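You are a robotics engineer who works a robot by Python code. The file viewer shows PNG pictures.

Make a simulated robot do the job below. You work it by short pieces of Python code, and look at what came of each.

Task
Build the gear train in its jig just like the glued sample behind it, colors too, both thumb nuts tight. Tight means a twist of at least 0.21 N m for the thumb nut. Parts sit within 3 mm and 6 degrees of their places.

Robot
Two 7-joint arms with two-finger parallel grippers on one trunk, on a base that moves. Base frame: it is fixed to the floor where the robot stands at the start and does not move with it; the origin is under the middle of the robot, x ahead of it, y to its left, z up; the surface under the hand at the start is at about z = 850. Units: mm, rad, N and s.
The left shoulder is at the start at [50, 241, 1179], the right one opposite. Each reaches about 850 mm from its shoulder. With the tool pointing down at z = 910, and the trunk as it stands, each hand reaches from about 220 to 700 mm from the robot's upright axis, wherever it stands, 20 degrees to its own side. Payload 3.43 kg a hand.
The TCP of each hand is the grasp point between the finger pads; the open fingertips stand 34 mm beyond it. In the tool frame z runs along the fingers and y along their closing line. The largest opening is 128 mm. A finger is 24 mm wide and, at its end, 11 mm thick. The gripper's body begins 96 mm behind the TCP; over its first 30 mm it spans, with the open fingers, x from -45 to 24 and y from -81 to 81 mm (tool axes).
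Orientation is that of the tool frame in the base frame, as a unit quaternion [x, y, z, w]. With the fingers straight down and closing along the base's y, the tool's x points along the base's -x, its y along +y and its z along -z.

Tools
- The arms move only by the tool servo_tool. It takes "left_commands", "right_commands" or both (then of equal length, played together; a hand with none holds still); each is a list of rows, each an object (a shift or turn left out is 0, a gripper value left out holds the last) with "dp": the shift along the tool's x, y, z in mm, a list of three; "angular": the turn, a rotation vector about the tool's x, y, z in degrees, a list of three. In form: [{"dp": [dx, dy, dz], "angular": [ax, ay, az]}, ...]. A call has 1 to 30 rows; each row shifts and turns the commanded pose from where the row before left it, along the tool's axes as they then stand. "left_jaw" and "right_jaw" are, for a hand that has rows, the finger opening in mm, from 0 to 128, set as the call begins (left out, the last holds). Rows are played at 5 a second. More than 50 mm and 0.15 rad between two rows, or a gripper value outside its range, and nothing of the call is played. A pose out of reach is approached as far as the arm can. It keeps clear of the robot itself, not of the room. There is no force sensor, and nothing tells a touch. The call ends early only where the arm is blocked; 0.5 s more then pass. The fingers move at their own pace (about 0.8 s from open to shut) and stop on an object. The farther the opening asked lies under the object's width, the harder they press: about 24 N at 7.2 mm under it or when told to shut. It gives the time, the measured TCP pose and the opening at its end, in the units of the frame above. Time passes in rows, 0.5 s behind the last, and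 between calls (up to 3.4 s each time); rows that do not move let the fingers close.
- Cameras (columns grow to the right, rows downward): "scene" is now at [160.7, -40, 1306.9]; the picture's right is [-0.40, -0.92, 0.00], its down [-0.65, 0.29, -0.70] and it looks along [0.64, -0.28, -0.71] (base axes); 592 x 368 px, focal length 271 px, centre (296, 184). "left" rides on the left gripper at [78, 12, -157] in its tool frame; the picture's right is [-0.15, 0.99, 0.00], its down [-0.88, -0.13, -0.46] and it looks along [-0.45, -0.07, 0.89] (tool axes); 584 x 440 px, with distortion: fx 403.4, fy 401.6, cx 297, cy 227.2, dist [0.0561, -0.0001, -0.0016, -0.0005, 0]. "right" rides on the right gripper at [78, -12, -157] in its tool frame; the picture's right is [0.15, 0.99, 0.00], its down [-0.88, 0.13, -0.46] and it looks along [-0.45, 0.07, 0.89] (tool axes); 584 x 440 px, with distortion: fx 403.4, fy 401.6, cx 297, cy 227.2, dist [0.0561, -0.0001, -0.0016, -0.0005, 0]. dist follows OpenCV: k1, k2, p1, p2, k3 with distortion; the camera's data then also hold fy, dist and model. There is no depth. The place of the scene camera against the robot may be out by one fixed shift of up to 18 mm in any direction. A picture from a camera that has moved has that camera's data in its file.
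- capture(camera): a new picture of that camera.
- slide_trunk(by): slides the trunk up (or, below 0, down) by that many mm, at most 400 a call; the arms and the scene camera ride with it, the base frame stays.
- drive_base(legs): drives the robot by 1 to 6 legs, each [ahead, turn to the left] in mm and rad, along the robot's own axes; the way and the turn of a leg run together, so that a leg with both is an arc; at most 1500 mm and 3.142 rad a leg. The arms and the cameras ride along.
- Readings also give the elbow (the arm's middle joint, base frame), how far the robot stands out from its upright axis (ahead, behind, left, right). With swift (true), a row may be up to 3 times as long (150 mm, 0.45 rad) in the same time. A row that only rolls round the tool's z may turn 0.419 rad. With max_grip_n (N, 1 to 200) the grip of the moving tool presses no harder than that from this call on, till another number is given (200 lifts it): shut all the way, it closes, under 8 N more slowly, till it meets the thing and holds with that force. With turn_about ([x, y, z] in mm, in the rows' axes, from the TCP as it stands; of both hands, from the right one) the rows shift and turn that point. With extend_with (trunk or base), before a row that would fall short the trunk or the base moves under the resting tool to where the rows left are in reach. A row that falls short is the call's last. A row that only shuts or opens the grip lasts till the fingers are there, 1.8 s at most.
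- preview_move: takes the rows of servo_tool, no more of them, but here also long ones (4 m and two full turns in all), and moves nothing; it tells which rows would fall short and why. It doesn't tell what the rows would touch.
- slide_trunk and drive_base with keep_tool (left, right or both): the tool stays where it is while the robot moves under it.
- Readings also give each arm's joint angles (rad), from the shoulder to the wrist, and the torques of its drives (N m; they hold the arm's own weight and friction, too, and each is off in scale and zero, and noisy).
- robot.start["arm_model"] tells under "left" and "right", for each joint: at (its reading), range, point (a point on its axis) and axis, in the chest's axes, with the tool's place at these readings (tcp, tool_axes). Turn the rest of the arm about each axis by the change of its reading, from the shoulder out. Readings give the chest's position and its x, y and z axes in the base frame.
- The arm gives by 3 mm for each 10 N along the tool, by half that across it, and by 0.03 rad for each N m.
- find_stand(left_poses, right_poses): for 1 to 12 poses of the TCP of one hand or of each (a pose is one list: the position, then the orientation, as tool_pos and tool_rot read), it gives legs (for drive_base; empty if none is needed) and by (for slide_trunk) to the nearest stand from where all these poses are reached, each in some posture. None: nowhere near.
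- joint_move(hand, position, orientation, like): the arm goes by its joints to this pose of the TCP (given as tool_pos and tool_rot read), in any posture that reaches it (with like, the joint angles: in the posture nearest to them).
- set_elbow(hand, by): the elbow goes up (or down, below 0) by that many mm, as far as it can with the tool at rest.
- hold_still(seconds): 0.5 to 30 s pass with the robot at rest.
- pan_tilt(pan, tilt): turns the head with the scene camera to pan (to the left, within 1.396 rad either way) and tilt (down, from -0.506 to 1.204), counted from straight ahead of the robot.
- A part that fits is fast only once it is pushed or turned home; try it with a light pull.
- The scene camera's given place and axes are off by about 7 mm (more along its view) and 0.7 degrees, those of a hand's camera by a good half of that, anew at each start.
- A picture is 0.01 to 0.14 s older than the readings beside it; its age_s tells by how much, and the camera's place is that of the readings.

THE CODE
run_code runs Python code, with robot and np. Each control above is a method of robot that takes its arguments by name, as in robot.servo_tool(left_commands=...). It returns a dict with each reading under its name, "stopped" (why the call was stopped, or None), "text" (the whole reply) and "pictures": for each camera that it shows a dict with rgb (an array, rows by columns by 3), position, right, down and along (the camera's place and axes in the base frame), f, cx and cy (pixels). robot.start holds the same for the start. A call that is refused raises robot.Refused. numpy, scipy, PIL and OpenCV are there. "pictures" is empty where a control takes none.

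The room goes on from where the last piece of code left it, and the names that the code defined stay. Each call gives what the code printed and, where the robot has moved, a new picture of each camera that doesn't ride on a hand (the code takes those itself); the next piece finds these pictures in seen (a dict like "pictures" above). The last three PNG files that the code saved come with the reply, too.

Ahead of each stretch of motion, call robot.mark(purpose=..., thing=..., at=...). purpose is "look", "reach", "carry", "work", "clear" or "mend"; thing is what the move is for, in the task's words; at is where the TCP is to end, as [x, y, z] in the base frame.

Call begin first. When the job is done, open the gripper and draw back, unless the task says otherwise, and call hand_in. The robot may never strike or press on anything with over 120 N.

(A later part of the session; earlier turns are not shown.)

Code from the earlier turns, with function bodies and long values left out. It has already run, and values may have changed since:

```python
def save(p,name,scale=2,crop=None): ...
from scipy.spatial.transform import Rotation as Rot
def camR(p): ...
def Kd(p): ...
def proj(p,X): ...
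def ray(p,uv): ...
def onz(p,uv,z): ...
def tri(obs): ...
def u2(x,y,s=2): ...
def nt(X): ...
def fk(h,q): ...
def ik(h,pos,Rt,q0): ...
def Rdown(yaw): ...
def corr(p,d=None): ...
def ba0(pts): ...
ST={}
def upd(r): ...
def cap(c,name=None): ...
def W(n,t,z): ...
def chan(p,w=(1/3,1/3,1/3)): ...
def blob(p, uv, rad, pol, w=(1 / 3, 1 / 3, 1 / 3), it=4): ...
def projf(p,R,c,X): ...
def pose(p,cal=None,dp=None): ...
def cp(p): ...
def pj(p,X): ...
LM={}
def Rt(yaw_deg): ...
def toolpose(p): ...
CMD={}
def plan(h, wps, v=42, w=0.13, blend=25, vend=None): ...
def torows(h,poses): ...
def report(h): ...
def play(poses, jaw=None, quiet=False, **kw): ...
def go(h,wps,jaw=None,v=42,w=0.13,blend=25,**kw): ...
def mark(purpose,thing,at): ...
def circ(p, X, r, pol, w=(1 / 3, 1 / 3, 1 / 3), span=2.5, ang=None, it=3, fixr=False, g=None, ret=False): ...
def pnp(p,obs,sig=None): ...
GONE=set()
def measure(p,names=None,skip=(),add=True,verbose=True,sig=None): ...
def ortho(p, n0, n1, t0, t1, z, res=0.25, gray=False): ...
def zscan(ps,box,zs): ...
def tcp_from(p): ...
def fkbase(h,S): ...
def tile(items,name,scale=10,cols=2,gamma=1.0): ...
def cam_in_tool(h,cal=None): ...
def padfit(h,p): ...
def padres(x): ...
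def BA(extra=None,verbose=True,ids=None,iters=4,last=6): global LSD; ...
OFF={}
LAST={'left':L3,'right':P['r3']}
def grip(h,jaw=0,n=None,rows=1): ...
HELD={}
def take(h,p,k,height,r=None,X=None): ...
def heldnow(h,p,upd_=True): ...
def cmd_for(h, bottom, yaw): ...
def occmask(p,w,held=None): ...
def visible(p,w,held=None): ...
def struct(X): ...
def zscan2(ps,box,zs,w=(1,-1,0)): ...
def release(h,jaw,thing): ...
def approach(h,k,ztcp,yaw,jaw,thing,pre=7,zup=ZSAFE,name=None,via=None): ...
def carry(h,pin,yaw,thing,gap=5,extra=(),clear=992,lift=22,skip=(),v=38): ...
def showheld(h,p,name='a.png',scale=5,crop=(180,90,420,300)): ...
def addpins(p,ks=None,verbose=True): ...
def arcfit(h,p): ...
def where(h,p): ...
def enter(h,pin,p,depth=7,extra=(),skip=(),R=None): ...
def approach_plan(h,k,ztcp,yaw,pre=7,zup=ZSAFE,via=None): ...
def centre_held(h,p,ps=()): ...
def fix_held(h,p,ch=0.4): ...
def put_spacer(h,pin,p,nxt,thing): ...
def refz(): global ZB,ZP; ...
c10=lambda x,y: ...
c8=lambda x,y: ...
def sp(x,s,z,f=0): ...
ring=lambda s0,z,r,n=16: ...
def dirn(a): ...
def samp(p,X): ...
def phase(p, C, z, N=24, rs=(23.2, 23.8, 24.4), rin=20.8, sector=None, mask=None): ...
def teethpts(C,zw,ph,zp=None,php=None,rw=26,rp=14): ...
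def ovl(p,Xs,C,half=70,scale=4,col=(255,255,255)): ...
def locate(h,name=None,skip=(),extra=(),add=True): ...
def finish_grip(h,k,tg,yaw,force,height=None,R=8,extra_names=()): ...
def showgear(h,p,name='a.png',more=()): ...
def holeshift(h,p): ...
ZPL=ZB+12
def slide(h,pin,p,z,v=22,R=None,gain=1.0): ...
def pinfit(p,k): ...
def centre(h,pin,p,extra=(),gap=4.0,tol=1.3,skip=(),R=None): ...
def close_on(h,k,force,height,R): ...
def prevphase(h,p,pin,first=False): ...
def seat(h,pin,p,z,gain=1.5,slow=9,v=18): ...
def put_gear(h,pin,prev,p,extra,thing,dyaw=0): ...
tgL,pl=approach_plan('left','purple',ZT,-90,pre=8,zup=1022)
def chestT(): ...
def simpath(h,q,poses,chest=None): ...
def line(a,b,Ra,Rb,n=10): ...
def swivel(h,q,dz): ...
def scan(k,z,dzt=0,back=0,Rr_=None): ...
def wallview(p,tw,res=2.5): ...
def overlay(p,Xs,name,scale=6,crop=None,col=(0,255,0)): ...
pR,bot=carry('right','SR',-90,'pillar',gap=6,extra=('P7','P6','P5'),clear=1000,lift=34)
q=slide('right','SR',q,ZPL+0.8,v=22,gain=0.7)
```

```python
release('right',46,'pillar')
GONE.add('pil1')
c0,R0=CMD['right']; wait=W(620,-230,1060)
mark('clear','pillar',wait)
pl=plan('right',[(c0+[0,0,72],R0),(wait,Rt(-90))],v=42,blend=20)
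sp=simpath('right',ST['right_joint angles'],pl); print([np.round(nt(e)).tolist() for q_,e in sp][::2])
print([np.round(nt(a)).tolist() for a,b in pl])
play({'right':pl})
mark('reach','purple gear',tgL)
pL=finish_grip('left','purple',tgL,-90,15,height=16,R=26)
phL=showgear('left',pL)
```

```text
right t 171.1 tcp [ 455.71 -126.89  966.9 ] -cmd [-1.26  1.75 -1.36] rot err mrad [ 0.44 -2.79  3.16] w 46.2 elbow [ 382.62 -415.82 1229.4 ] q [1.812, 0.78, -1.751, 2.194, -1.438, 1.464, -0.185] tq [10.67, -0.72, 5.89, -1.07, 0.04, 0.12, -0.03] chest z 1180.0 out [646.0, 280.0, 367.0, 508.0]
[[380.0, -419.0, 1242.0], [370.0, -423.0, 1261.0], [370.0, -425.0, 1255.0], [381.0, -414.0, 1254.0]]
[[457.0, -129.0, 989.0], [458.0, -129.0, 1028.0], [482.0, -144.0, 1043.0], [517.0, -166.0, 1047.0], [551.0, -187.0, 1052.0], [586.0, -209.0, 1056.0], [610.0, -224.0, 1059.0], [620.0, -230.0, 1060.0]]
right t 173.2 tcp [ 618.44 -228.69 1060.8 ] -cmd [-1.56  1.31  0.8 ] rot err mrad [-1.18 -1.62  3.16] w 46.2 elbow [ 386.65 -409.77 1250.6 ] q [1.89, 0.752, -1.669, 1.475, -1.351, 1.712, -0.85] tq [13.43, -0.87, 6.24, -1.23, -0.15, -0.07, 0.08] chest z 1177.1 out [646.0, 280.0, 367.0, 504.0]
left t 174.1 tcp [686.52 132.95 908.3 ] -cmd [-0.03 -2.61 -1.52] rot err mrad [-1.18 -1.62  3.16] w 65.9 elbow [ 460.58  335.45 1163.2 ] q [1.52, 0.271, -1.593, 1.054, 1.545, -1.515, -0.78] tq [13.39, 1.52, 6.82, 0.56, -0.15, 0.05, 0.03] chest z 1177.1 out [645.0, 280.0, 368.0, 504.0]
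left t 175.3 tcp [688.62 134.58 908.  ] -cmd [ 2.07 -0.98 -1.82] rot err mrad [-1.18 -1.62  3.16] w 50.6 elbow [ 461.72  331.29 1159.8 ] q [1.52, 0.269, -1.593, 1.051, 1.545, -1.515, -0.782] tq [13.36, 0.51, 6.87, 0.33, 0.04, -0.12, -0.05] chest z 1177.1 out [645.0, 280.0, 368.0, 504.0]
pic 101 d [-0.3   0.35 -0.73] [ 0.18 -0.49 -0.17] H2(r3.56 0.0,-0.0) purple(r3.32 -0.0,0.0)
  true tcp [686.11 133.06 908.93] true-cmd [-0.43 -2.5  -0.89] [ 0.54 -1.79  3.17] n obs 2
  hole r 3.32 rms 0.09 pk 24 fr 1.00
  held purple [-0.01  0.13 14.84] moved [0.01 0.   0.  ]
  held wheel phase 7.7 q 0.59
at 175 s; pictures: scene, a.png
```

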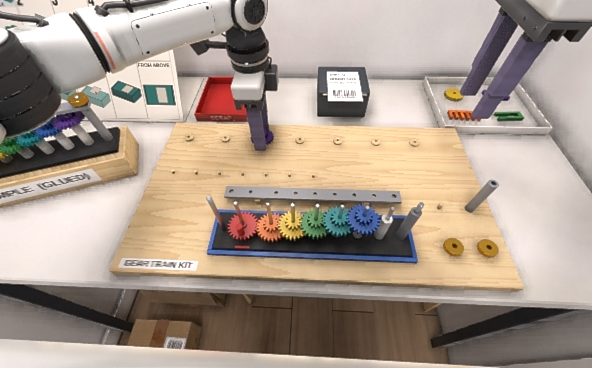

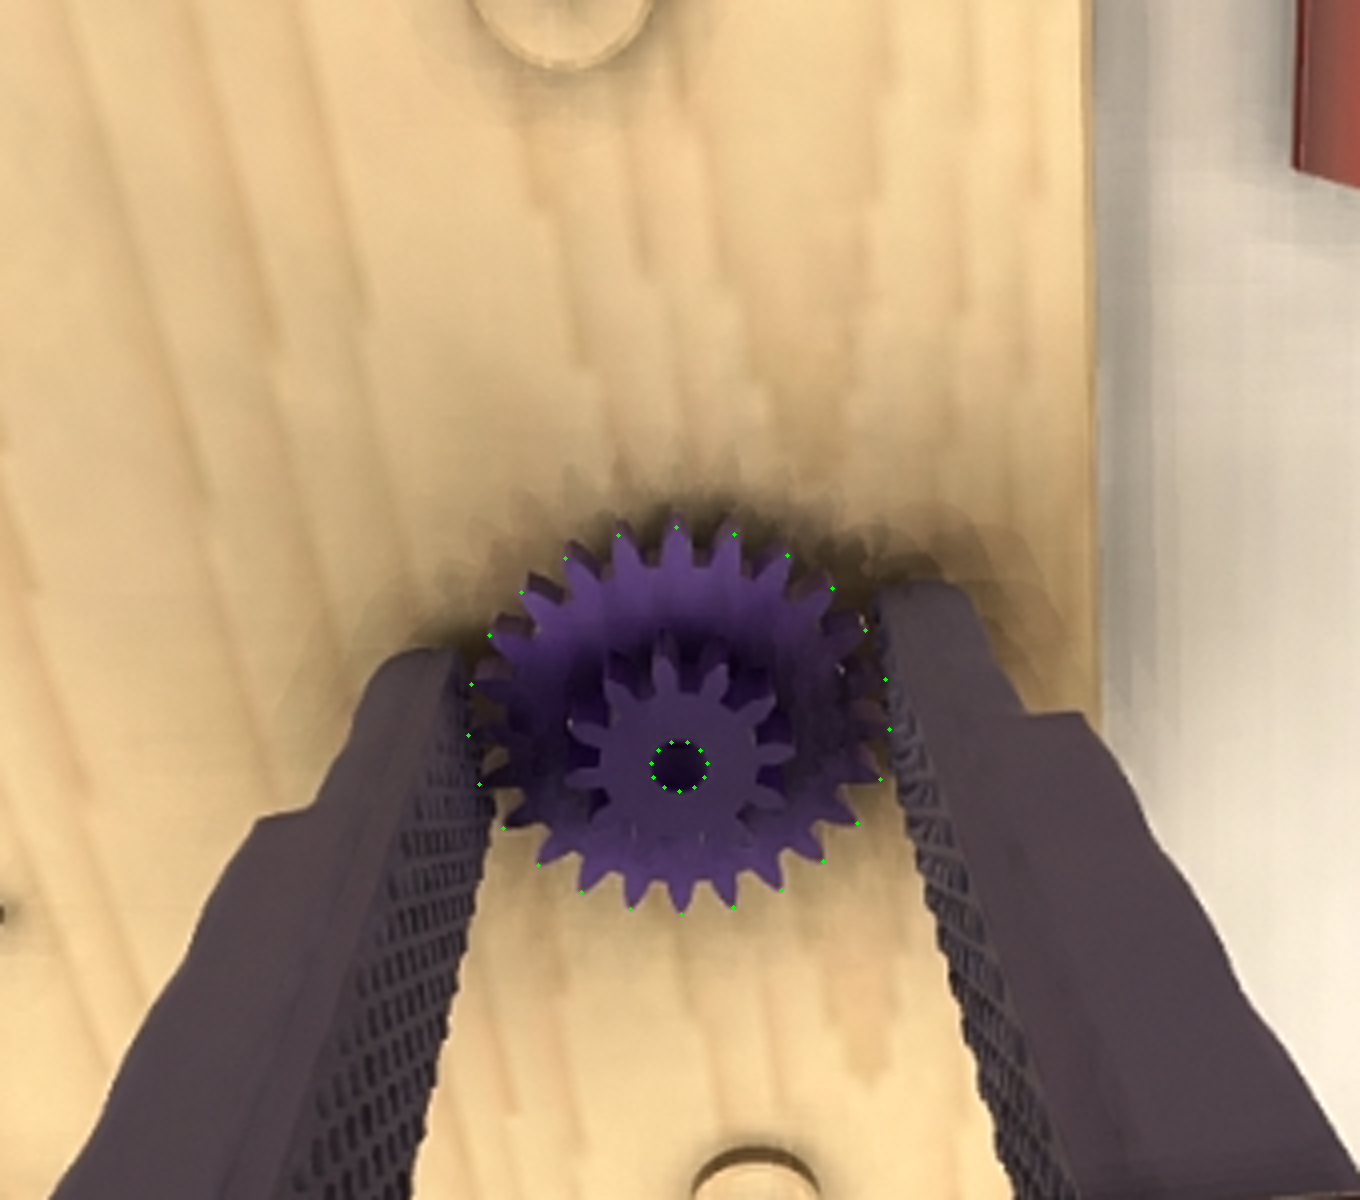

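```python
HELD['left']['top'][1]=0.05
pL,bot=carry('left','P7',-90,'purple gear',gap=7,extra=('P6','P5','P4'),clear=1000,lift=24)
prevphase('left',pL,'P6'); phL=showgear('left',pL)
```

```text
left t 178.3 tcp [ 456.6  -89.8 1006.6] -cmd [-0.65  0.68 -1.97] rot err mrad [-1.18 -1.62  3.16] w 50.6 elbow [ 458.56  210.3  1221.4 ] q [1.7, -0.126, -1.497, 1.51, 1.695, -1.635, 0.079] tq [9.67, 2.84, 7.79, 0.0, -0.08, 0.01, 0.03] chest z 1180.9 out [578.0, 280.0, 298.0, 504.0]
pic 102 d [-0.18  0.81  0.82] [ 0.11  0.   -0.52] H5(r3.60 -0.0,-0.0) H6(r3.59 0.0,-0.0) H7(r3.56 0.1,-0.0) H8(r4.35 0.0,0.0) nut1(r4.29 -0.1,0.0)
   pins [('P5', [-0.1, -0.1]), ('P6', [0.0, 0.2]), ('SR', [0.2, -0.9])]
  true tcp [ 456.39  -90.4  1007.19] true-cmd [-0.86  0.08 -1.38] [-0.44 -0.39  3.28] n obs 8
  held shift in tool [-0.02  0.09  0.  ] r 3.33 rms 0.07 pk 39 fr 1.00
  bottom-pin [-0.42  2.57  6.51]
  prev wheel 8.1 (0.63) pinion 0.5 (0.46)
  held wheel phase 7.6 q 0.57
at 178 s; pictures: scene, a.png
```

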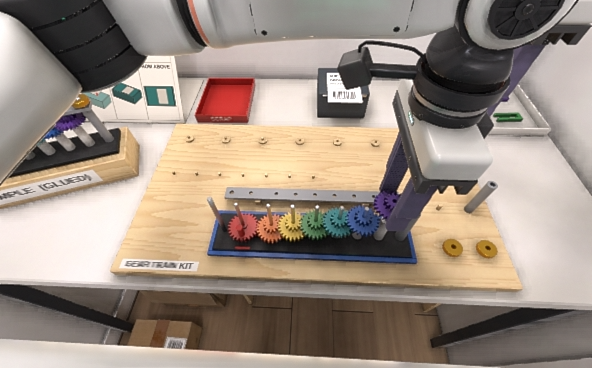

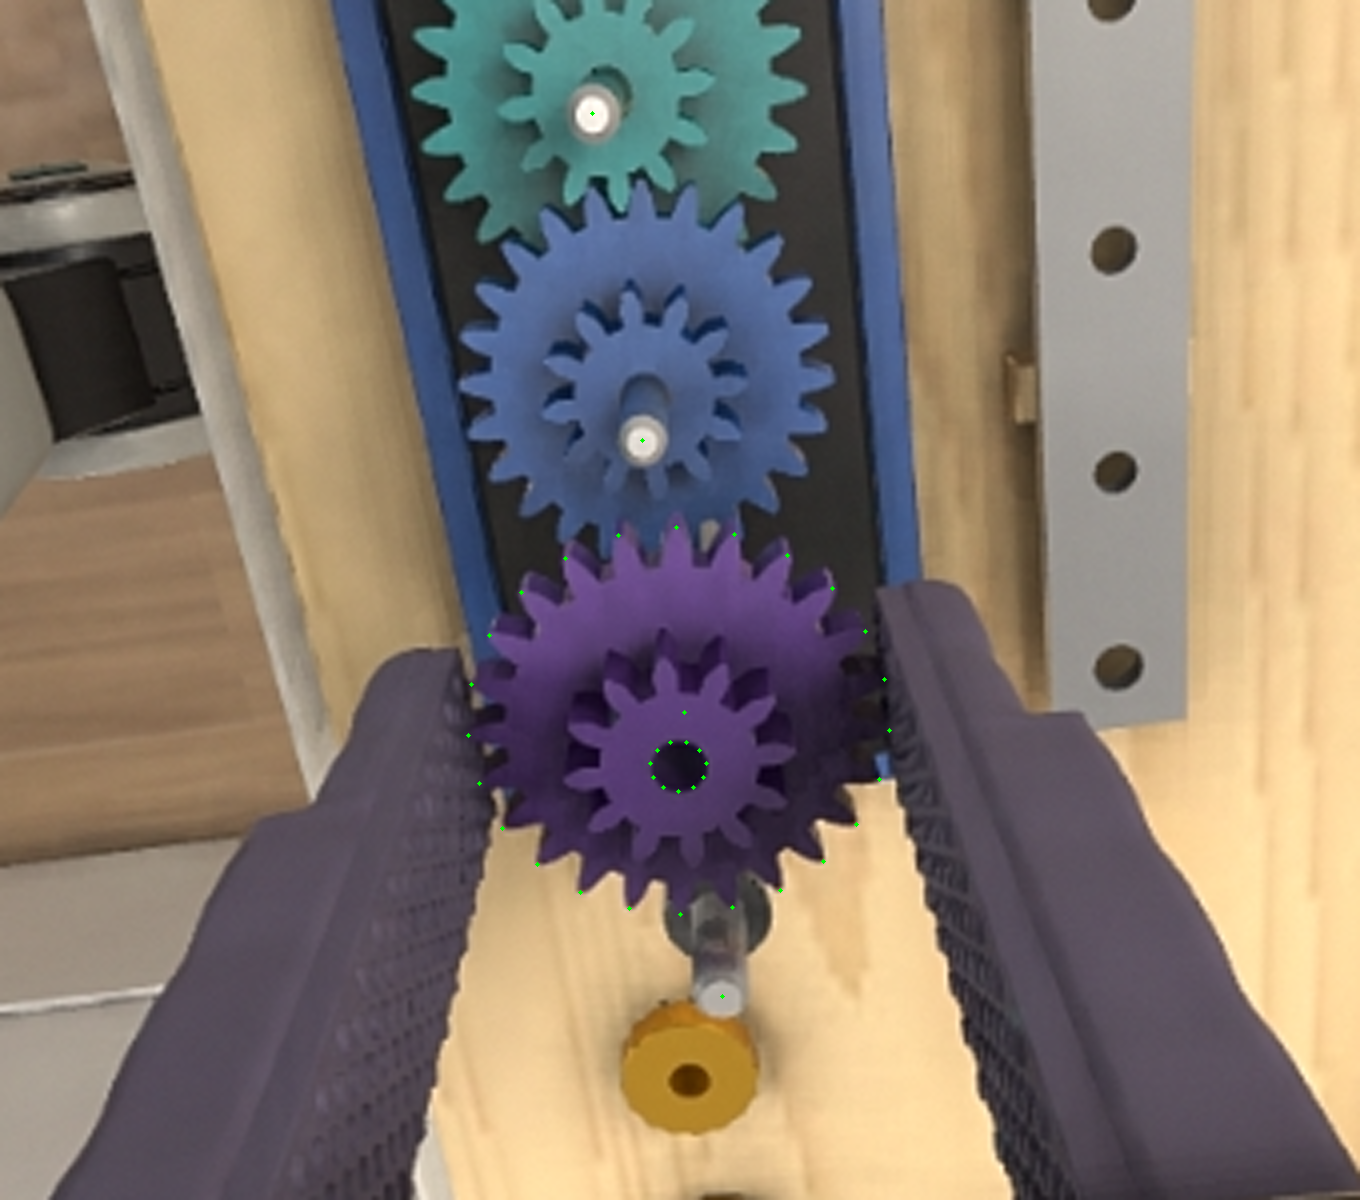

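```python
q=put_gear('left','P7','P6',pL,('P6','P5'),'purple gear',dyaw=-0.3)
holeshift('left',q)
```

```text
left t 178.8 tcp [ 458.83  -91.18 1006.  ] -cmd [ 1.25  1.36 -1.06] rot err mrad [ 0.   0.  -1.6] w 50.6 elbow [ 459.21  205.04 1220.9 ] q [1.696, -0.131, -1.501, 1.499, 1.691, -1.634, 0.065] tq [9.72, 2.25, 7.92, -0.04, -0.1, -0.06, -0.01] chest z 1180.8 out [578.0, 280.0, 298.0, 505.0]
pic 103 d [-0.63  0.73 -0.94] [ 0.91  0.23 -0.49] H5(r3.59 0.0,-0.0) H6(r3.62 -0.0,0.0) H7(r3.59 -0.0,0.0) H8(r4.38 0.0,-0.0) nut1(r4.25 -0.0,-0.1)
   pins [('P5', [-0.0, -0.1]), ('P6', [0.1, 0.0])]
  true tcp [ 457.12  -92.35 1006.17] true-cmd [-0.46  0.19 -0.88] [ 0.5   0.05 -1.67] n obs 7
  bottom-pin [0.3  0.65 5.5 ]
left t 180.1 tcp [457.69 -92.18 994.3 ] -cmd [ 0.41  1.01 -0.26] rot err mrad [-1.18 -1.61 -1.6 ] w 50.6 elbow [ 459.04  210.77 1216.6 ] q [1.677, -0.133, -1.517, 1.504, 1.672, -1.618, 0.068] tq [9.7, 2.08, 7.57, -0.33, -0.11, -0.12, -0.03] chest z 1180.8 out [578.0, 280.0, 298.0, 504.0]
pic 104 d [0.27 1.09 0.64] [ 0.59 -0.37 -1.06] H5(r3.57 0.0,-0.0) H6(r3.62 -0.0,0.0) H7(r3.57 0.0,-0.0) H8(r4.42 0.0,0.0) nut1(r4.25 -0.1,-0.0)
   pins [('P5', [-0.0, -0.1]), ('P6', [0.1, 0.0])]
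  true tcp [457.08 -93.09 994.5 ] true-cmd [-0.2   0.1  -0.06] [-0.64 -0.66 -0.52] n obs 7
  bottom-pin [ 0.28 -0.12 -6.18]
  hole shift [-0.02  0.07  0.  ] r 3.33 fr 1.00
  held wheel phase 7.0 q 0.56
left t 181.6 tcp [456.44 -93.85 971.2 ] -cmd [-0.41 -0.84  0.04] rot err mrad [ 3.23 -2.36 -1.6 ] w 50.6 elbow [ 458.14  204.48 1204.2 ] q [1.653, -0.136, -1.567, 1.508, 1.651, -1.573, 0.072] tq [9.71, 0.78, 7.9, 0.09, -0.2, 0.58, 0.03] chest z 1181.4 out [578.0, 280.0, 299.0, 504.0]
pic 105 d [0.48 0.03 0.27] [-0.01 -0.28 -0.22] H5(r3.61 -0.0,-0.0) H6(r3.61 0.0,0.0) H7(r3.58 0.0,0.0) H8(r4.40 0.1,-0.0) nut1(r4.29 -0.1,-0.0)
  true tcp [456.48 -93.72 971.81] true-cmd [-0.36 -0.72  0.66] [ 3.07 -1.48 -0.56] n obs 5
  bottom-target [-0.28 -0.64  0.71]
  prev wheel 8.2 (0.62) pinion 0.7 (0.52)
  held wheel phase 6.9 q 0.51
  hole shift [0.26 0.15 0.  ] r 3.25 fr 0.69
at 182 s; pictures: scene, b.png, a.png
```

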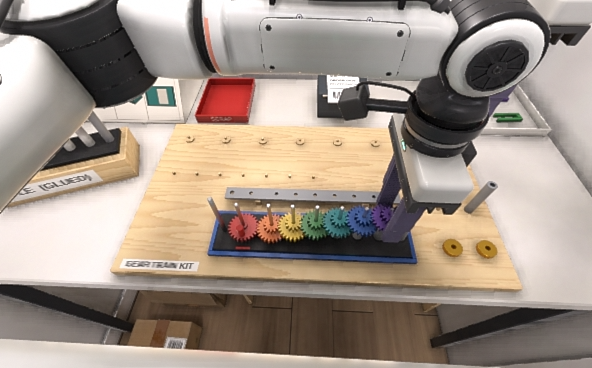

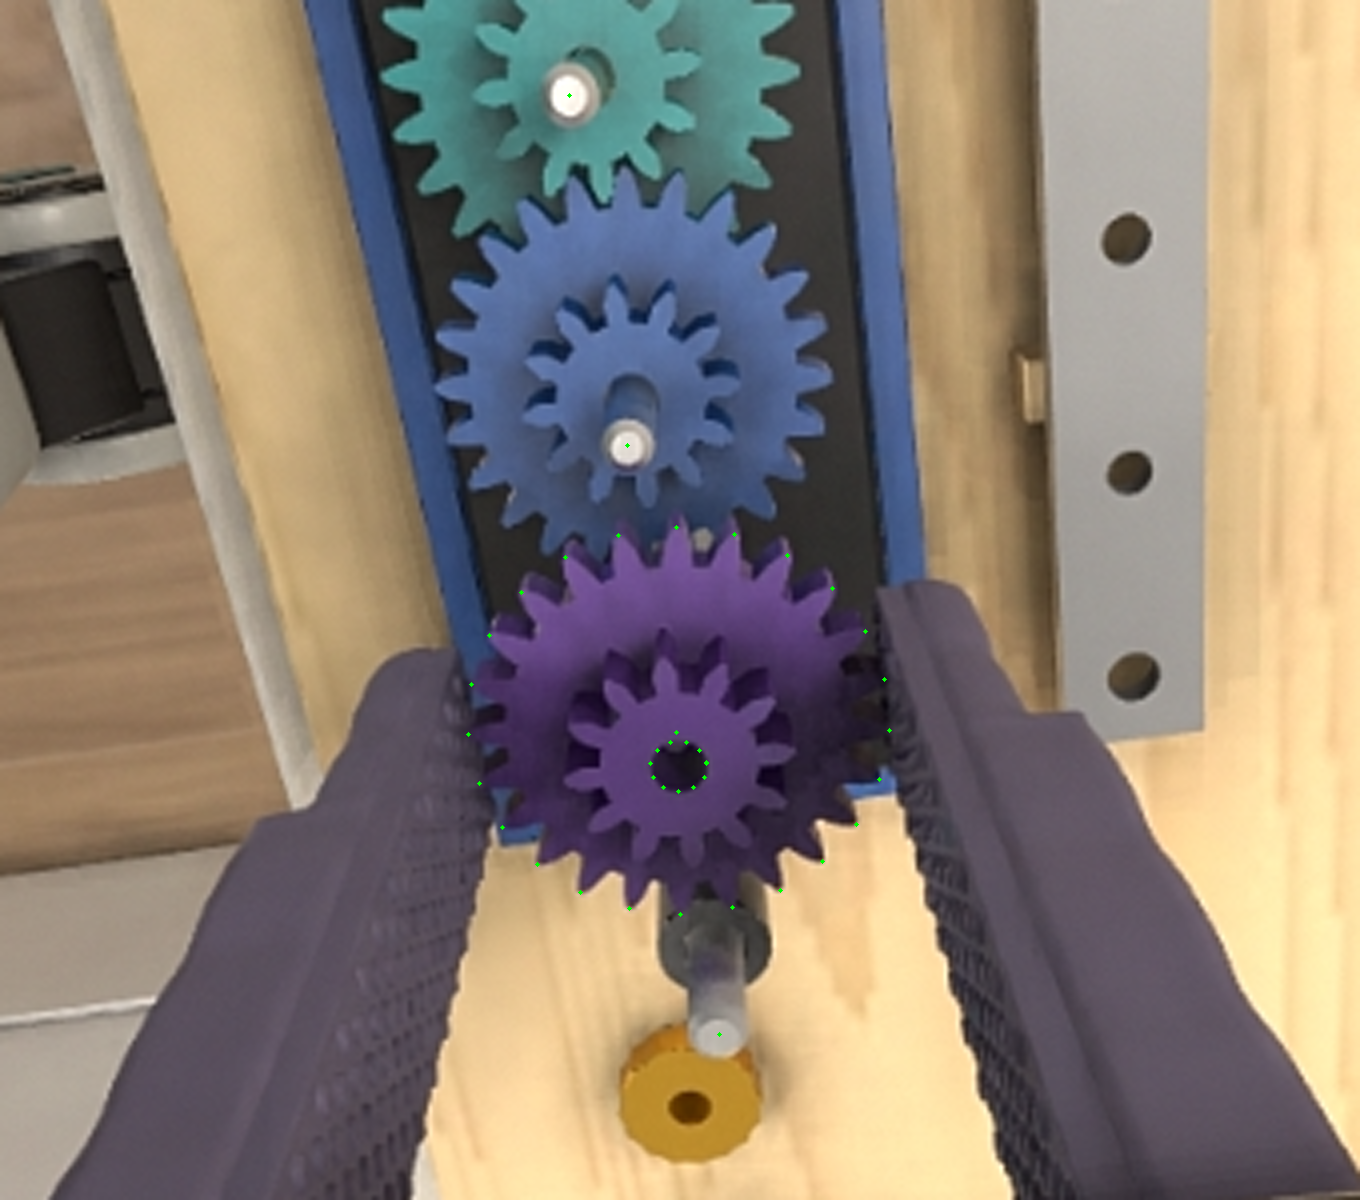

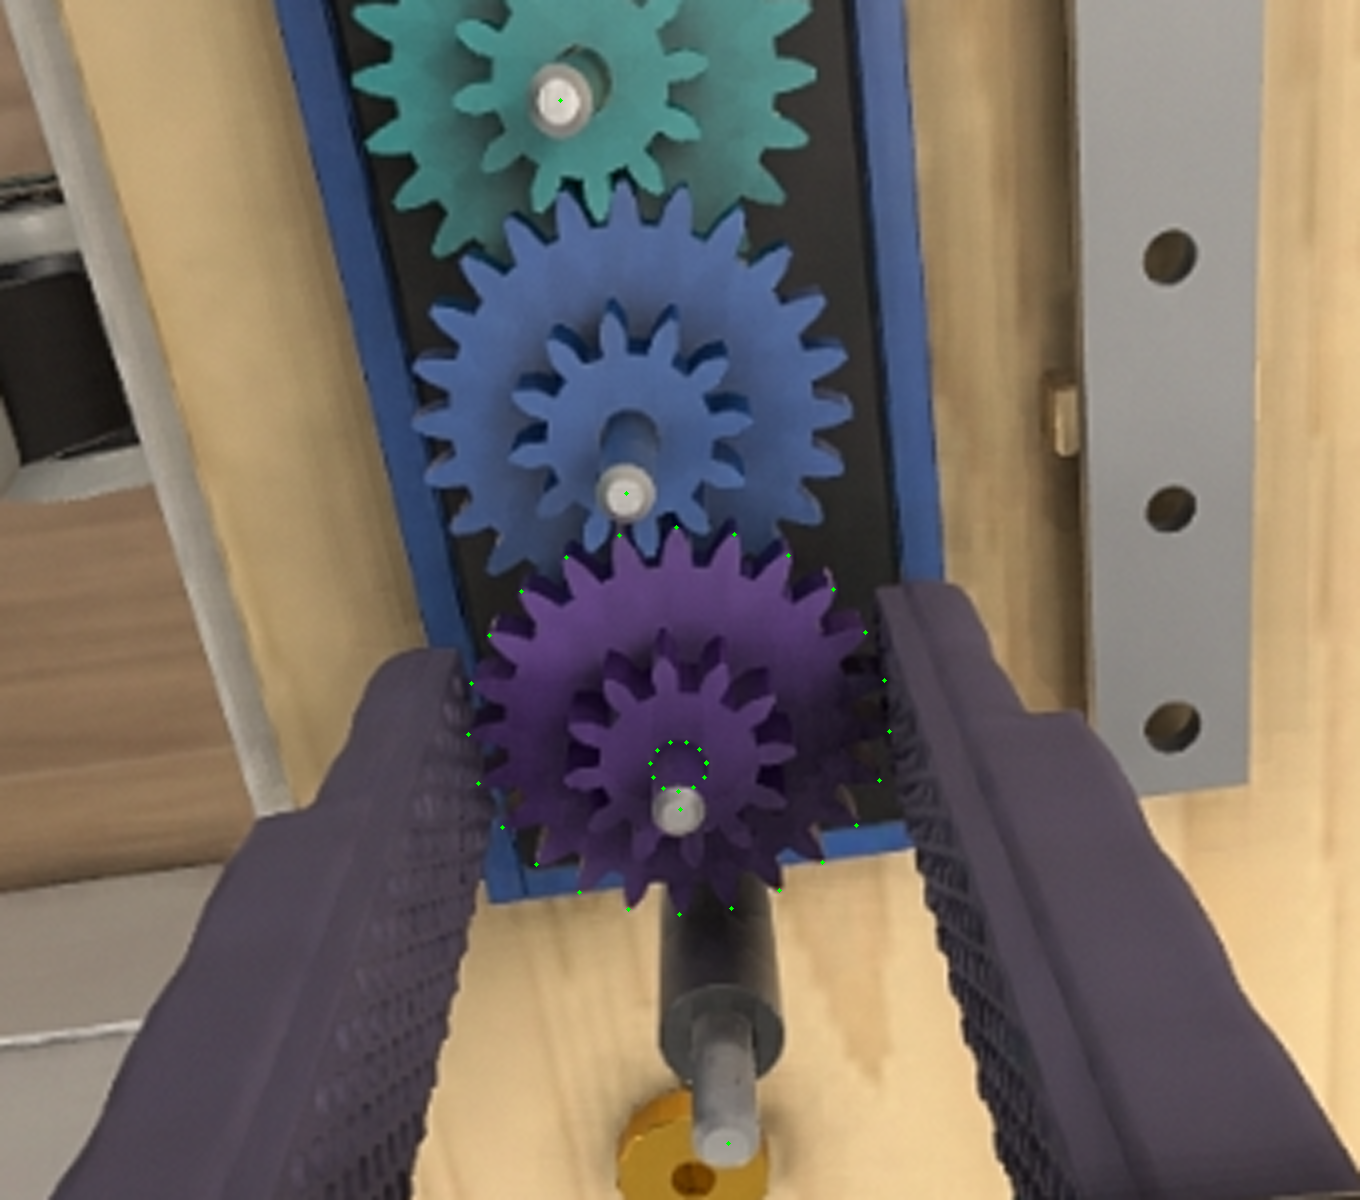

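```python
release('left',66,'purple gear')
c0,R0=CMD['left']; park=W(436,359,1080)
mark('clear','purple gear',park)
pl=plan('left',[(c0+[0,0,78],R0),(park,Rt(-90))],v=44,blend=20)
print([np.round(nt(a)).tolist() for a,b in pl])
sp=simpath('left',ST['left_joint angles'],pl); print([np.round(nt(e)).tolist() for q_,e in sp][::2], np.round(sp[-1][0],2))
play({'left':pl})
print({k:v for k,v in ST.items() if k not in('text','pictures')})
```

```text
left t 182.3 tcp [457.54 -94.64 970.5 ] -cmd [ 0.69 -1.64 -0.66] rot err mrad [ 3.23 -2.36 -1.6 ] w 66.0 elbow [ 459.26  206.21 1207.3 ] q [1.651, -0.14, -1.569, 1.506, 1.649, -1.571, 0.072] tq [9.75, 2.12, 7.85, 0.02, -0.09, -0.04, 0.01] chest z 1181.3 out [578.0, 280.0, 298.0, 505.0]
[[457.0, -93.0, 992.0], [457.0, -93.0, 1035.0], [456.0, -65.0, 1051.0], [454.0, -22.0, 1054.0], [452.0, 20.0, 1057.0], [450.0, 62.0, 1060.0], [448.0, 105.0, 1063.0], [446.0, 147.0, 1066.0], [444.0, 189.0, 1068.0], [442.0, 232.0, 1071.0], [440.0, 274.0, 1074.0], [438.0, 317.0, 1077.0], [437.0, 346.0, 1079.0], [436.0, 359.0, 1080.0]]
[[461.0, 207.0, 1217.0], [460.0, 233.0, 1246.0], [459.0, 316.0, 1243.0], [436.0, 399.0, 1236.0], [388.0, 474.0, 1225.0], [321.0, 532.0, 1212.0], [260.0, 562.0, 1203.0]] [ 1.71  1.33 -1.23  2.17  1.88 -1.94 -0.66]
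left t 185.5 tcp [ 433.85  359.15 1082.9 ] -cmd [-2.15  0.15  2.9 ] rot err mrad [ 2.06 -3.97  0.37] w 66.0 elbow [ 250.59  562.68 1203.  ] q [1.77, 1.323, -1.267, 2.159, 1.899, -1.948, -0.66] tq [5.55, -1.28, 6.23, -0.68, -0.14, -0.13, 0.04] chest z 1178.1 out [578.0, 280.0, 602.0, 504.0]
{'stopped': None, 't': 185.5, 'left_tool_pos': [523.6, 207.5, 1082.9], 'left_tool_rot': [0.809, 0.588, 0.002, 0.001], 'left_width': 66.0, 'left_joint angles': [1.77, 1.323, -1.267, 2.159, 1.899, -1.948, -0.66], 'left_joint torques': [5.55, -1.28, 6.23, -0.68, -0.14, -0.13, 0.04], 'left_elbow': [412.2, 457.7, 1203.0], 'right_tool_pos': [517.3, -408.5, 1060.8], 'right_tool_rot': [0.808, 0.589, 0.001, 0.001], 'right_width': 46.2, 'right_joint angles': [1.892, 0.754, -1.674, 1.478, -1.349, 1.709, -0.848], 'right_joint torques': [13.35, -1.88, 6.07, -1.55, -0.09, 0.01, 0.02], 'right_elbow': [235.2, -510.4, 1253.2], 'trunk travel left (down, up)': [-350.0, 51.0], 'robot x, y, heading': [110.3, -8.1, -0.318], 'stands out': [578.0, 280.0, 602.0, 504.0], 'chest position': [110.4, -6.8, 1178.1], 'chest axes': [[0.9502, -0.3118, 0.0001], [0.3118, 0.9502, -0.0001], [0.0, 0.0001, 1.0]], 'head pan, tilt': [0.052, 0.951], "left joints allow a turn about the tool's z of": [2.269, -3.665], "right joints allow a turn about the tool's z of": [3.84, -2.094]}
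at 186 s; pictures: scene
```

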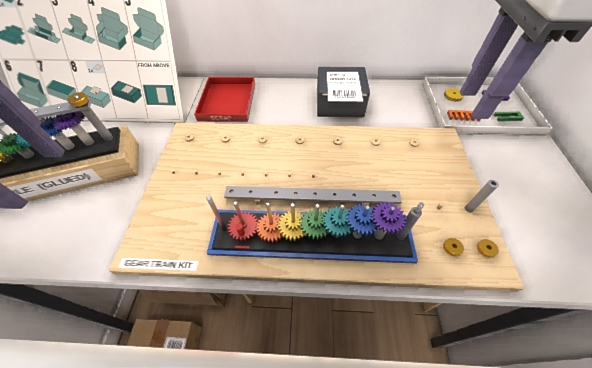

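```python
def stand(legs):
    x,y,h=ST['robot x, y, heading']; out=[]
    for a,b in legs:
        for i in range(20):
            x+=a/20*np.cos(h+b/40); y+=a/20*np.sin(h+b/40); h+=b/20; out.append((x,y,h))
    return out
def seqsim(legs,verbose=False):
    tr=stand(legs); x0,y0,h0=ST['robot x, y, heading']; x,y,h=tr[-1]
    def mv(X,s): 
        Rz=Rot.from_euler('z',s[2]-h0).as_matrix(); return Rz@(np.array(X)-[x0,y0,0])+[s[0],s[1],0]
    Rz=Rot.from_euler('z',h-h0).as_matrix(); c,C=chestT(); ch=(mv(c,tr[-1]),Rz@C)
    drive_m=min(nt(mv(ST['right_elbow'],s))[1] for s in tr)-62+555
    cur=(mv(CMD['right'][0],tr[-1]),Rz@CMD['right'][1]); q=ST['right_joint angles']; res={}
    seq=[('pil2up',(521,-268.7,1020)),('pil2',(521,-268.7,955)),('pil2l',(515,-240,1085)),('SLup',(456.5,170.7,1090)),('SL',(456.5,170.7,968)),('SLo',(456.5,170.7,1030)),('baru',(531,21,1030)),('bar',(531,21,910)),('barh',(531,21,1030)),('barp',(456.6,21,1030)),('bard',(456.6,21,990)),('x',(456.6,21,1030)),('n1u',(441,-213.6,1030)),('nut1',(441,-213.6,908)),('n1l',(441,-213.6,1030)),('SLn',(456.5,170.7,1030)),('SLd',(456.5,170.7,1005)),('n2u',(441,-268.6,1030)),('nut2',(441,-268.6,908)),('n2l',(441,-268.6,1030)),('SRn',(456.9,-129,1005))]
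    for name,X in seq:
        X=W(*X); N=max(2,int(np.linalg.norm(X-cur[0])/40)+1); dv=Rot.from_matrix(cur[1].T@Rt(-90)).as_rotvec()
        ps=[(cur[0]+(X-cur[0])*f,cur[1]@Rot.from_rotvec(dv*f).as_matrix()) for f in np.linspace(0,1,N+1)[1:]]
        sp=simpath('right',q,ps,ch); q=sp[-1][0]; cur=ps[-1]
        res[name]=(min(nt(e)[1] for _,e in sp)-62+555,q.copy())
        if verbose: print(name,round(res[name][0]),np.round(q,2),np.round(nt(sp[-1][1])))
    print(legs,'base',np.round(nt(np.array([x,y,0]))[:2]),'drive margin %.0f'%drive_m,{k:round(res[k][0]) for k in('pil2','nut1','nut2','SRn')},'min %.0f'%min(v[0] for v in res.values()),'J2 min %.2f'%min(v[1][1] for v in res.values()),'J4 min %.2f'%min(v[1][3] for v in res.values()))
for legs in ([[0,0]],[[-120,0]],[[-150,0]],[[-180,0]],[[-120,-0.45],[0,0.45]],[[-130,-0.3],[0,0.3]],[[-150,0.2]],[[-150,-0.2]],[[-150,0.35]]): seqsim(legs)
print([j['range'] for j in robot.start['arm_model']['right']['joints']] if 'joints' in robot.start['arm_model']['right'] else robot.start['arm_model']['right'])
```

```text
[[0, 0]] base [107.  26.] drive margin 80 {'pil2': 11, 'nut1': 11, 'nut2': -13, 'SRn': 4} min -13 J2 min -0.23 J4 min 1.30
[[-120, 0]] base [-13.  27.] drive margin 80 {'pil2': 70, 'nut1': 53, 'nut2': 28, 'SRn': 47} min 28 J2 min -0.38 J4 min 0.69
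[[-150, 0]] base [-43.  27.] drive margin 80 {'pil2': 91, 'nut1': 67, 'nut2': 42, 'SRn': 62} min 42 J2 min -0.55 J4 min 0.28
[[-180, 0]] base [-73.  27.] drive margin 80 {'pil2': 118, 'nut1': 470, 'nut2': 64, 'SRn': 85} min 64 J2 min -1.35 J4 min -1.41
[[-120, -0.45], [0, 0.45]] base [-8. 53.] drive margin 29 {'pil2': 84, 'nut1': 64, 'nut2': 43, 'SRn': 60} min 43 J2 min -0.25 J4 min 0.89
[[-130, -0.3], [0, 0.3]] base [-21.  46.] drive margin 39 {'pil2': 87, 'nut1': 66, 'nut2': 44, 'SRn': 62} min 44 J2 min -0.31 J4 min 0.76
[[-150, 0.2]] base [-42.  12.] drive margin 83 {'pil2': 58, 'nut1': 44, 'nut2': 19, 'SRn': 38} min 19 J2 min -0.14 J4 min 0.82
[[-150, -0.2]] base [-42.  42.] drive margin 50 {'pil2': 143, 'nut1': 407, 'nut2': 79, 'SRn': 100} min 69 J2 min -0.75 J4 min 0.13
[[-150, 0.35]] base [-40.   1.] drive margin 85 {'pil2': 42, 'nut1': 33, 'nut2': 9, 'SRn': 28} min 9 J2 min 0.08 J4 min 1.05
{'at': [1.91707, 0.7196, -1.17112, 1.97571, -1.03777, 2.00992, -1.70903], 'range': [[-1.15192, 2.96706], [-0.40143, 2.56563], [-2.56563, 2.56563], [0.03491, 2.51327], [-2.86234, 2.86234], [-2.00713, 2.00713], [-3.00197, 3.00197]], 'point': [[50.0, -176.7, 0.0], [50.0, -241.1, 0.0], [115.8, -302.4, 23.7], [278.1, -431.6, 90.6], [306.5, -352.2, 140.6], [332.0, -169.3, 227.4], [332.0, -169.3, 172.4]], 'axis': [[0.0, -1.0, 0.0], [0.3395, 0.0, -0.9406], [0.7074, -0.6591, 0.2553], [-0.5539, -0.2927, 0.7794], [0.1248, 0.8964, 0.4253], [-0.9904, 0.1379, -0.0001], [0.0001, 0.0001, -1.0]], 'slides': [False, False, False, False, False, False, False], 'tcp': [332.0, -169.3, -8.6], 'tool_axes': [[-1.0, 0.0, -0.0001], [0.0, 1.0, 0.0001], [0.0001, 0.0001, -1.0]]}
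at 186 s; pictures: none, as the robot has not moved
```

```python
sc_before=seen['scene']
mark('reach','pillar',W(492,-210,1060))
r=upd(robot.drive_base(legs=[[-130,-0.3],[0,0.3]]))
print(r['stopped'],r['text'][:1500])
for h in('left','right'):
    CMD[h]=[np.array(ST[h+'_tool_pos'],float),Rot.from_quat(ST[h+'_tool_rot']).as_matrix()]; report(h)
```

```text
None t: 188.1
left_tool_pos: [409.5, 265.0, 1083.5]
left_tool_rot: [0.807, 0.59, 0.003, -0.001]
left_width: 66.0
left_joint angles: [1.768, 1.318, -1.265, 2.161, 1.899, -1.95, -0.654]
left_joint torques: [5.77, -1.25, 6.32, -0.73, -0.04, -0.05, 0.01]
left_elbow: [298.1, 517.3, 1200.9]
right_tool_pos: [404.7, -350.2, 1061.6]
right_tool_rot: [0.807, 0.591, 0.0, 0.0]
right_width: 46.2
right_joint angles: [1.892, 0.75, -1.672, 1.471, -1.349, 1.712, -0.852]
right_joint torques: [12.47, -1.35, 6.29, -1.31, -0.03, -0.05, 0.04]
right_elbow: [125.3, -448.1, 1252.0]
trunk travel left (down, up): [-349.0, 52.0]
robot x, y, heading: [-6.2, 52.1, -0.32]
stands out: [579.0, 280.0, 602.0, 503.0]
chest position: [-4.6, 52.4, 1177.5]
chest axes: [[0.9512, -0.3087, 0.0], [0.3087, 0.9512, -0.0001], [0.0001, 0.0001, 1.0]]
head pan, tilt: [0.052, 0.951]
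left t 188.1 tcp [ 307.57  378.57 1083.5 ] -cmd [0. 0. 0.] rot err mrad [0. 0. 0.] w 66.0 elbow [ 123.66  584.1  1200.9 ] q [1.768, 1.318, -1.265, 2.161, 1.899, -1.95, -0.654] tq [5.77, -1.25, 6.32, -0.73, -0.04, -0.05, 0.01] chest z 1177.5 out [579.0, 280.0, 602.0, 503.0]
right t 188.1 tcp [ 493.11 -208.   1061.6 ] -cmd [0. 0. 0.] rot err mrad [0. 0. 0.] w 46.2 elbow [ 257.64 -387.45 1252.  ] q [1.892, 0.75, -1.672, 1.471, -1.349, 1.712, -0.852] tq [12.47, -1.35, 6.29, -1.31, -0.03, -0.05, 0.04] chest z 1177.5 out [579.0, 280.0, 602.0, 503.0]
at 188 s; pictures: scene
```

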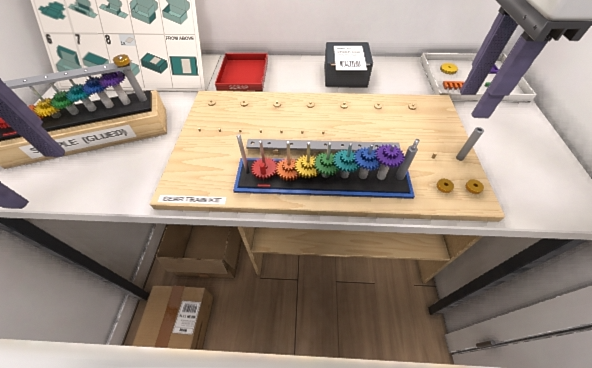

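```python
LAST.clear()
pR=cap('right'); pR['w']=46
overlay(pR,[LM[k] for k in LM if k not in GONE],'a.png',2)
pL=cap('left'); overlay(pL,[LM[k] for k in LM if k not in GONE],'b.png',2)
```

```text
at 188 s; pictures: a.png, b.png
```

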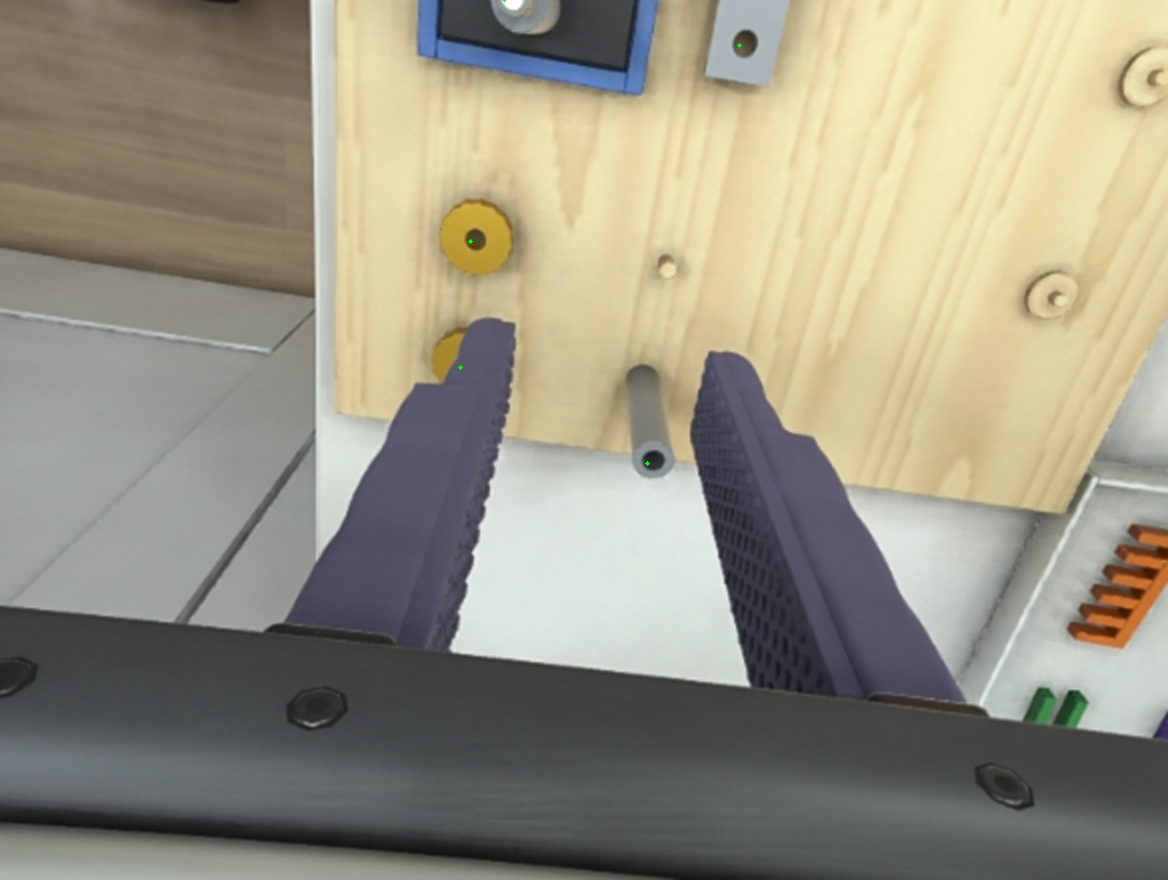

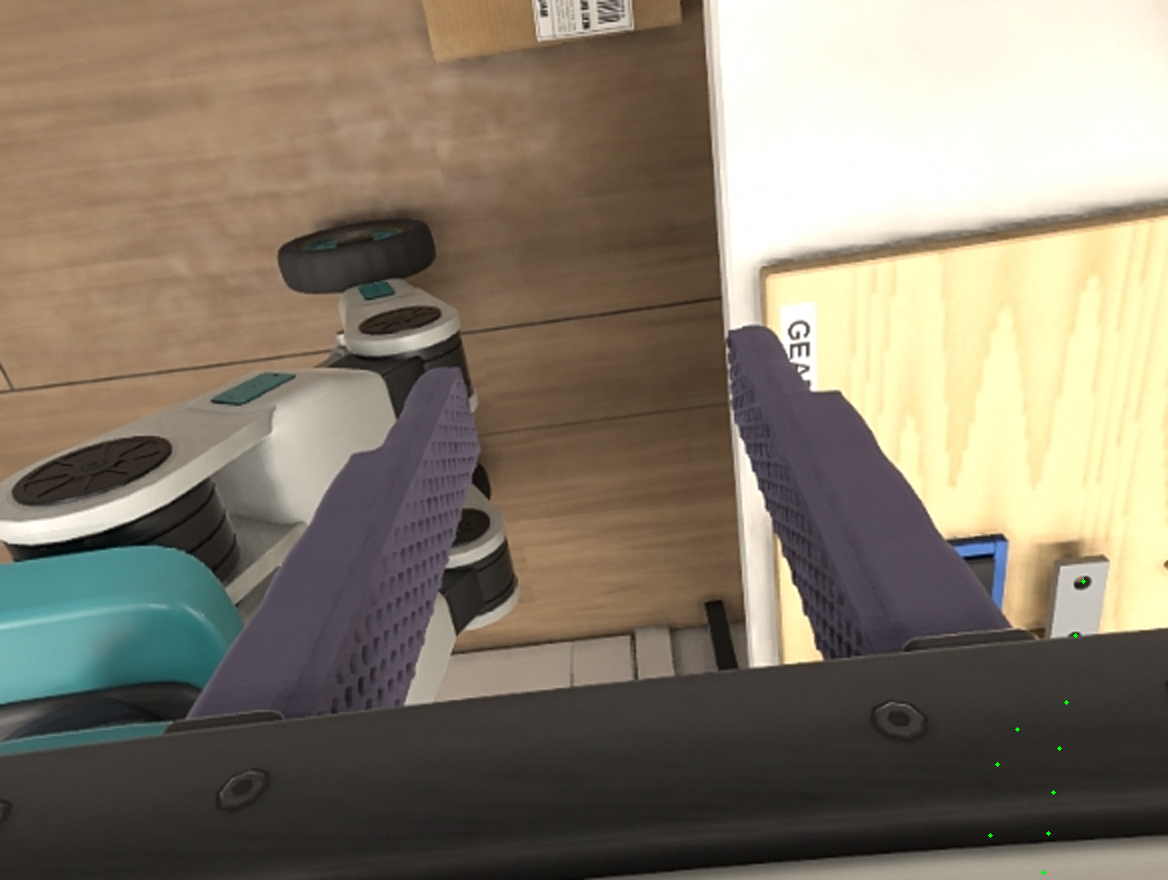

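```python
for h in('left','right'):
    print(h,1000*nt(Rot.from_matrix(CMD[h][1]@Rt(-90).T).as_rotvec())); CMD[h][1]=Rt(-90)
pR=cap('right'); pR['w']=46
measure(pR,names=['H8','nut1','pil2'],sig=np.r_[[2.0]*3,[.003]*3]); LAST['right']=pR
pos,R=tcp_from(pR); OFF['right']=(pos-CMD['right'][0],R@CMD['right'][1].T); print(nt(pos),nt(OFF['right'][0]),1000*nt(Rot.from_matrix(OFF['right'][1]).as_rotvec()))
tgR=LM['pil2']+[0,0,4.0]
c=tgR-OFF['right'][0]+[0,0,9]
mark('reach','pillar',tgR)
pl=plan('right',[(c+[0,0,42],Rt(-90)),(c,Rt(-90))],v=36,blend=20)
print([np.round(nt(a)).tolist() for a,b in pl])
sp=simpath('right',ST['right_joint angles'],pl); print([np.round(nt(e)).tolist() for q_,e in sp])
play({'right':pl},{'right':46})
pR=locate('right'); overlay(pR,[LM[k] for k in LM if k not in GONE],'a.png',2)
```

```text
left [ 6.03 -1.91  5.96]
right [0.   0.   7.57]
pic 108 d [-1.99 -0.83  1.12] [-0.12 -0.42 -0.29] H8(r4.33 0.0,-0.0) nut1(r4.23 0.0,0.1) pil2(r4.21 -0.1,-0.0)
[ 492.97 -208.45 1062.9 ] [-0.14 -0.45  1.3 ] [-1.39  0.4   5.49]
[[498.0, -218.0, 1052.0], [507.0, -238.0, 1033.0], [516.0, -257.0, 1015.0], [521.0, -268.0, 991.0], [522.0, -268.0, 971.0], [522.0, -268.0, 963.0]]
[[257.0, -393.0, 1247.0], [255.0, -398.0, 1238.0], [254.0, -402.0, 1229.0], [253.0, -404.0, 1219.0], [254.0, -405.0, 1212.0], [254.0, -405.0, 1208.0]]
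right t 189.7 tcp [ 521.6  -266.25  962.9 ] -cmd [0.04 2.   0.34] rot err mrad [0.   0.   7.57] w 46.2 elbow [ 253.16 -406.99 1206.2 ] q [1.71, 0.817, -1.724, 1.374, -1.468, 1.541, -1.03] tq [13.81, -0.49, 6.29, -0.87, -0.08, 0.0, 0.07] chest z 1177.5 out [606.0, 280.0, 602.0, 518.0]
pic 109 d [-0.83  1.43  0.22] [ 0.87 -0.56 -0.13] nut1(r4.27 -0.1,-0.1) nut2(r4.28 0.1,0.1) pil2(r4.30 -0.1,0.0)
  true tcp [ 520.49 -266.9   964.12] true-cmd [-1.08  1.34  1.56] [-2.08  1.63  5.52] n obs 3
at 190 s; pictures: scene, a.png
```

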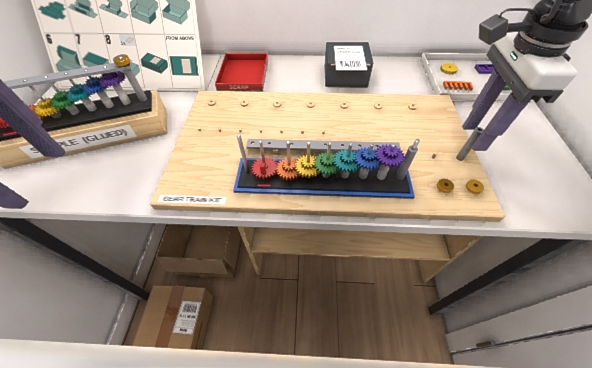

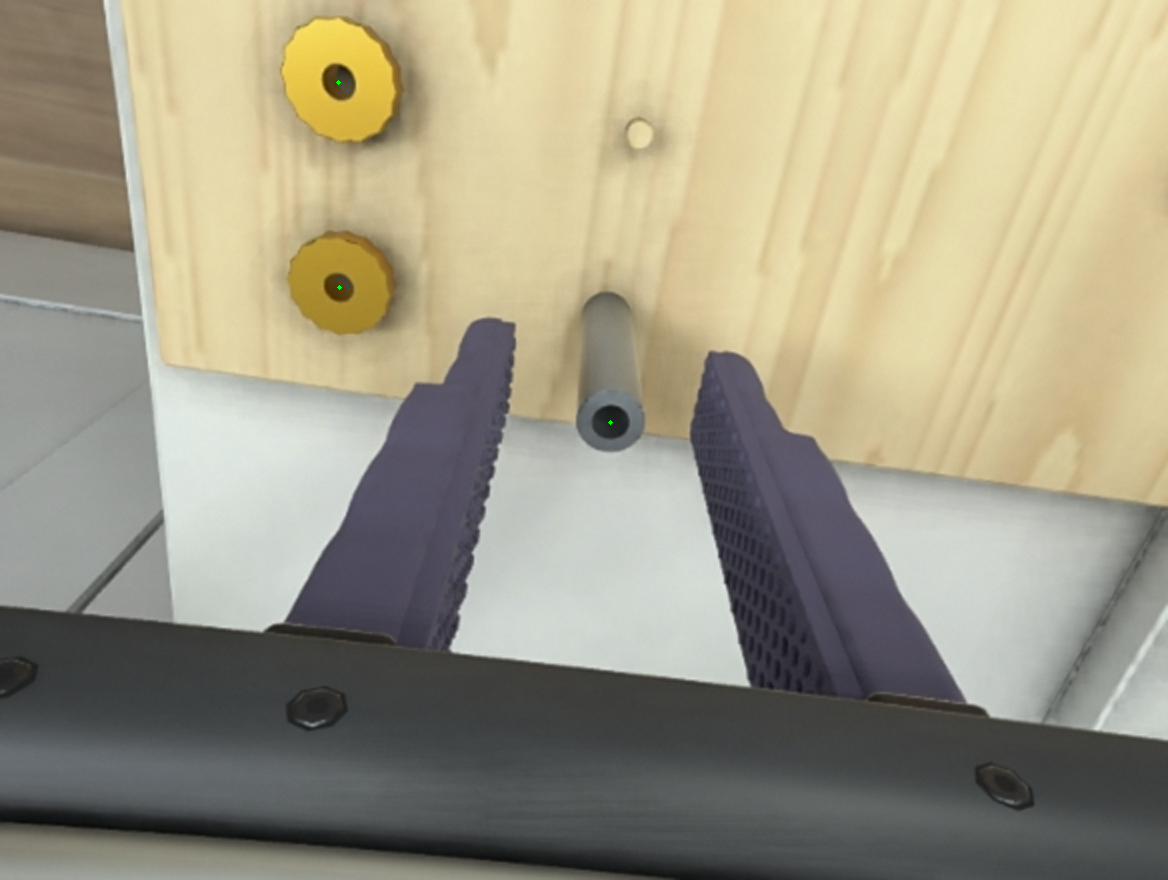

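```python
c=tgR-OFF['right'][0]*[1,1,1]; go('right',[(c,Rt(-90))],jaw=34,v=12)
pR=close_on('right','pil2',15,80,8)
s_=arcfit('right',pR)
showheld('right',pR,'a.png',5,(220,100,390,270))
```

```text
right t 190.6 tcp [ 523.09 -269.86  954.4 ] -cmd [0.59 0.16 1.1 ] rot err mrad [0.   0.   7.57] w 34.1 elbow [ 255.9  -407.67 1203.5 ] q [1.695, 0.817, -1.728, 1.363, -1.477, 1.525, -1.04] tq [13.22, -0.44, 6.24, -0.96, -0.02, -0.04, -0.02] chest z 1177.5 out [608.0, 280.0, 602.0, 518.0]
right t 191.8 tcp [ 523.16 -270.05  954.4 ] -cmd [ 0.65 -0.03  1.1 ] rot err mrad [0.   0.   7.57] w 15.3 elbow [ 255.9  -407.67 1203.5 ] q [1.695, 0.817, -1.728, 1.363, -1.477, 1.525, -1.04] tq [13.43, -0.52, 6.34, -0.79, 0.01, 0.01, 0.05] chest z 1177.5 out [608.0, 280.0, 602.0, 518.0]
pic 110 d [-1.14  0.48  0.87] [0.25 0.6  0.45] nut1(r4.27 -0.0,-0.1) nut2(r4.28 0.0,0.1)
  true tcp [ 522.3  -269.74  955.21] true-cmd [-0.2   0.28  1.91] [-1.65  1.03  7.67] n obs 2
  hole r 4.31 rms 0.39 pk 13 fr 0.77
  held pil2 [ 1.06 -0.16  4.35] moved [ 0.7 -0.   0. ]
   arc shift [-0.11 -0.28  0.  ] rms 0.08 pk 42 fr 1.00
   arc shift [ 0.38 -0.06 -0.  ] rms 0.11 pk 79 fr 1.00
at 192 s; pictures: scene, a.png
```

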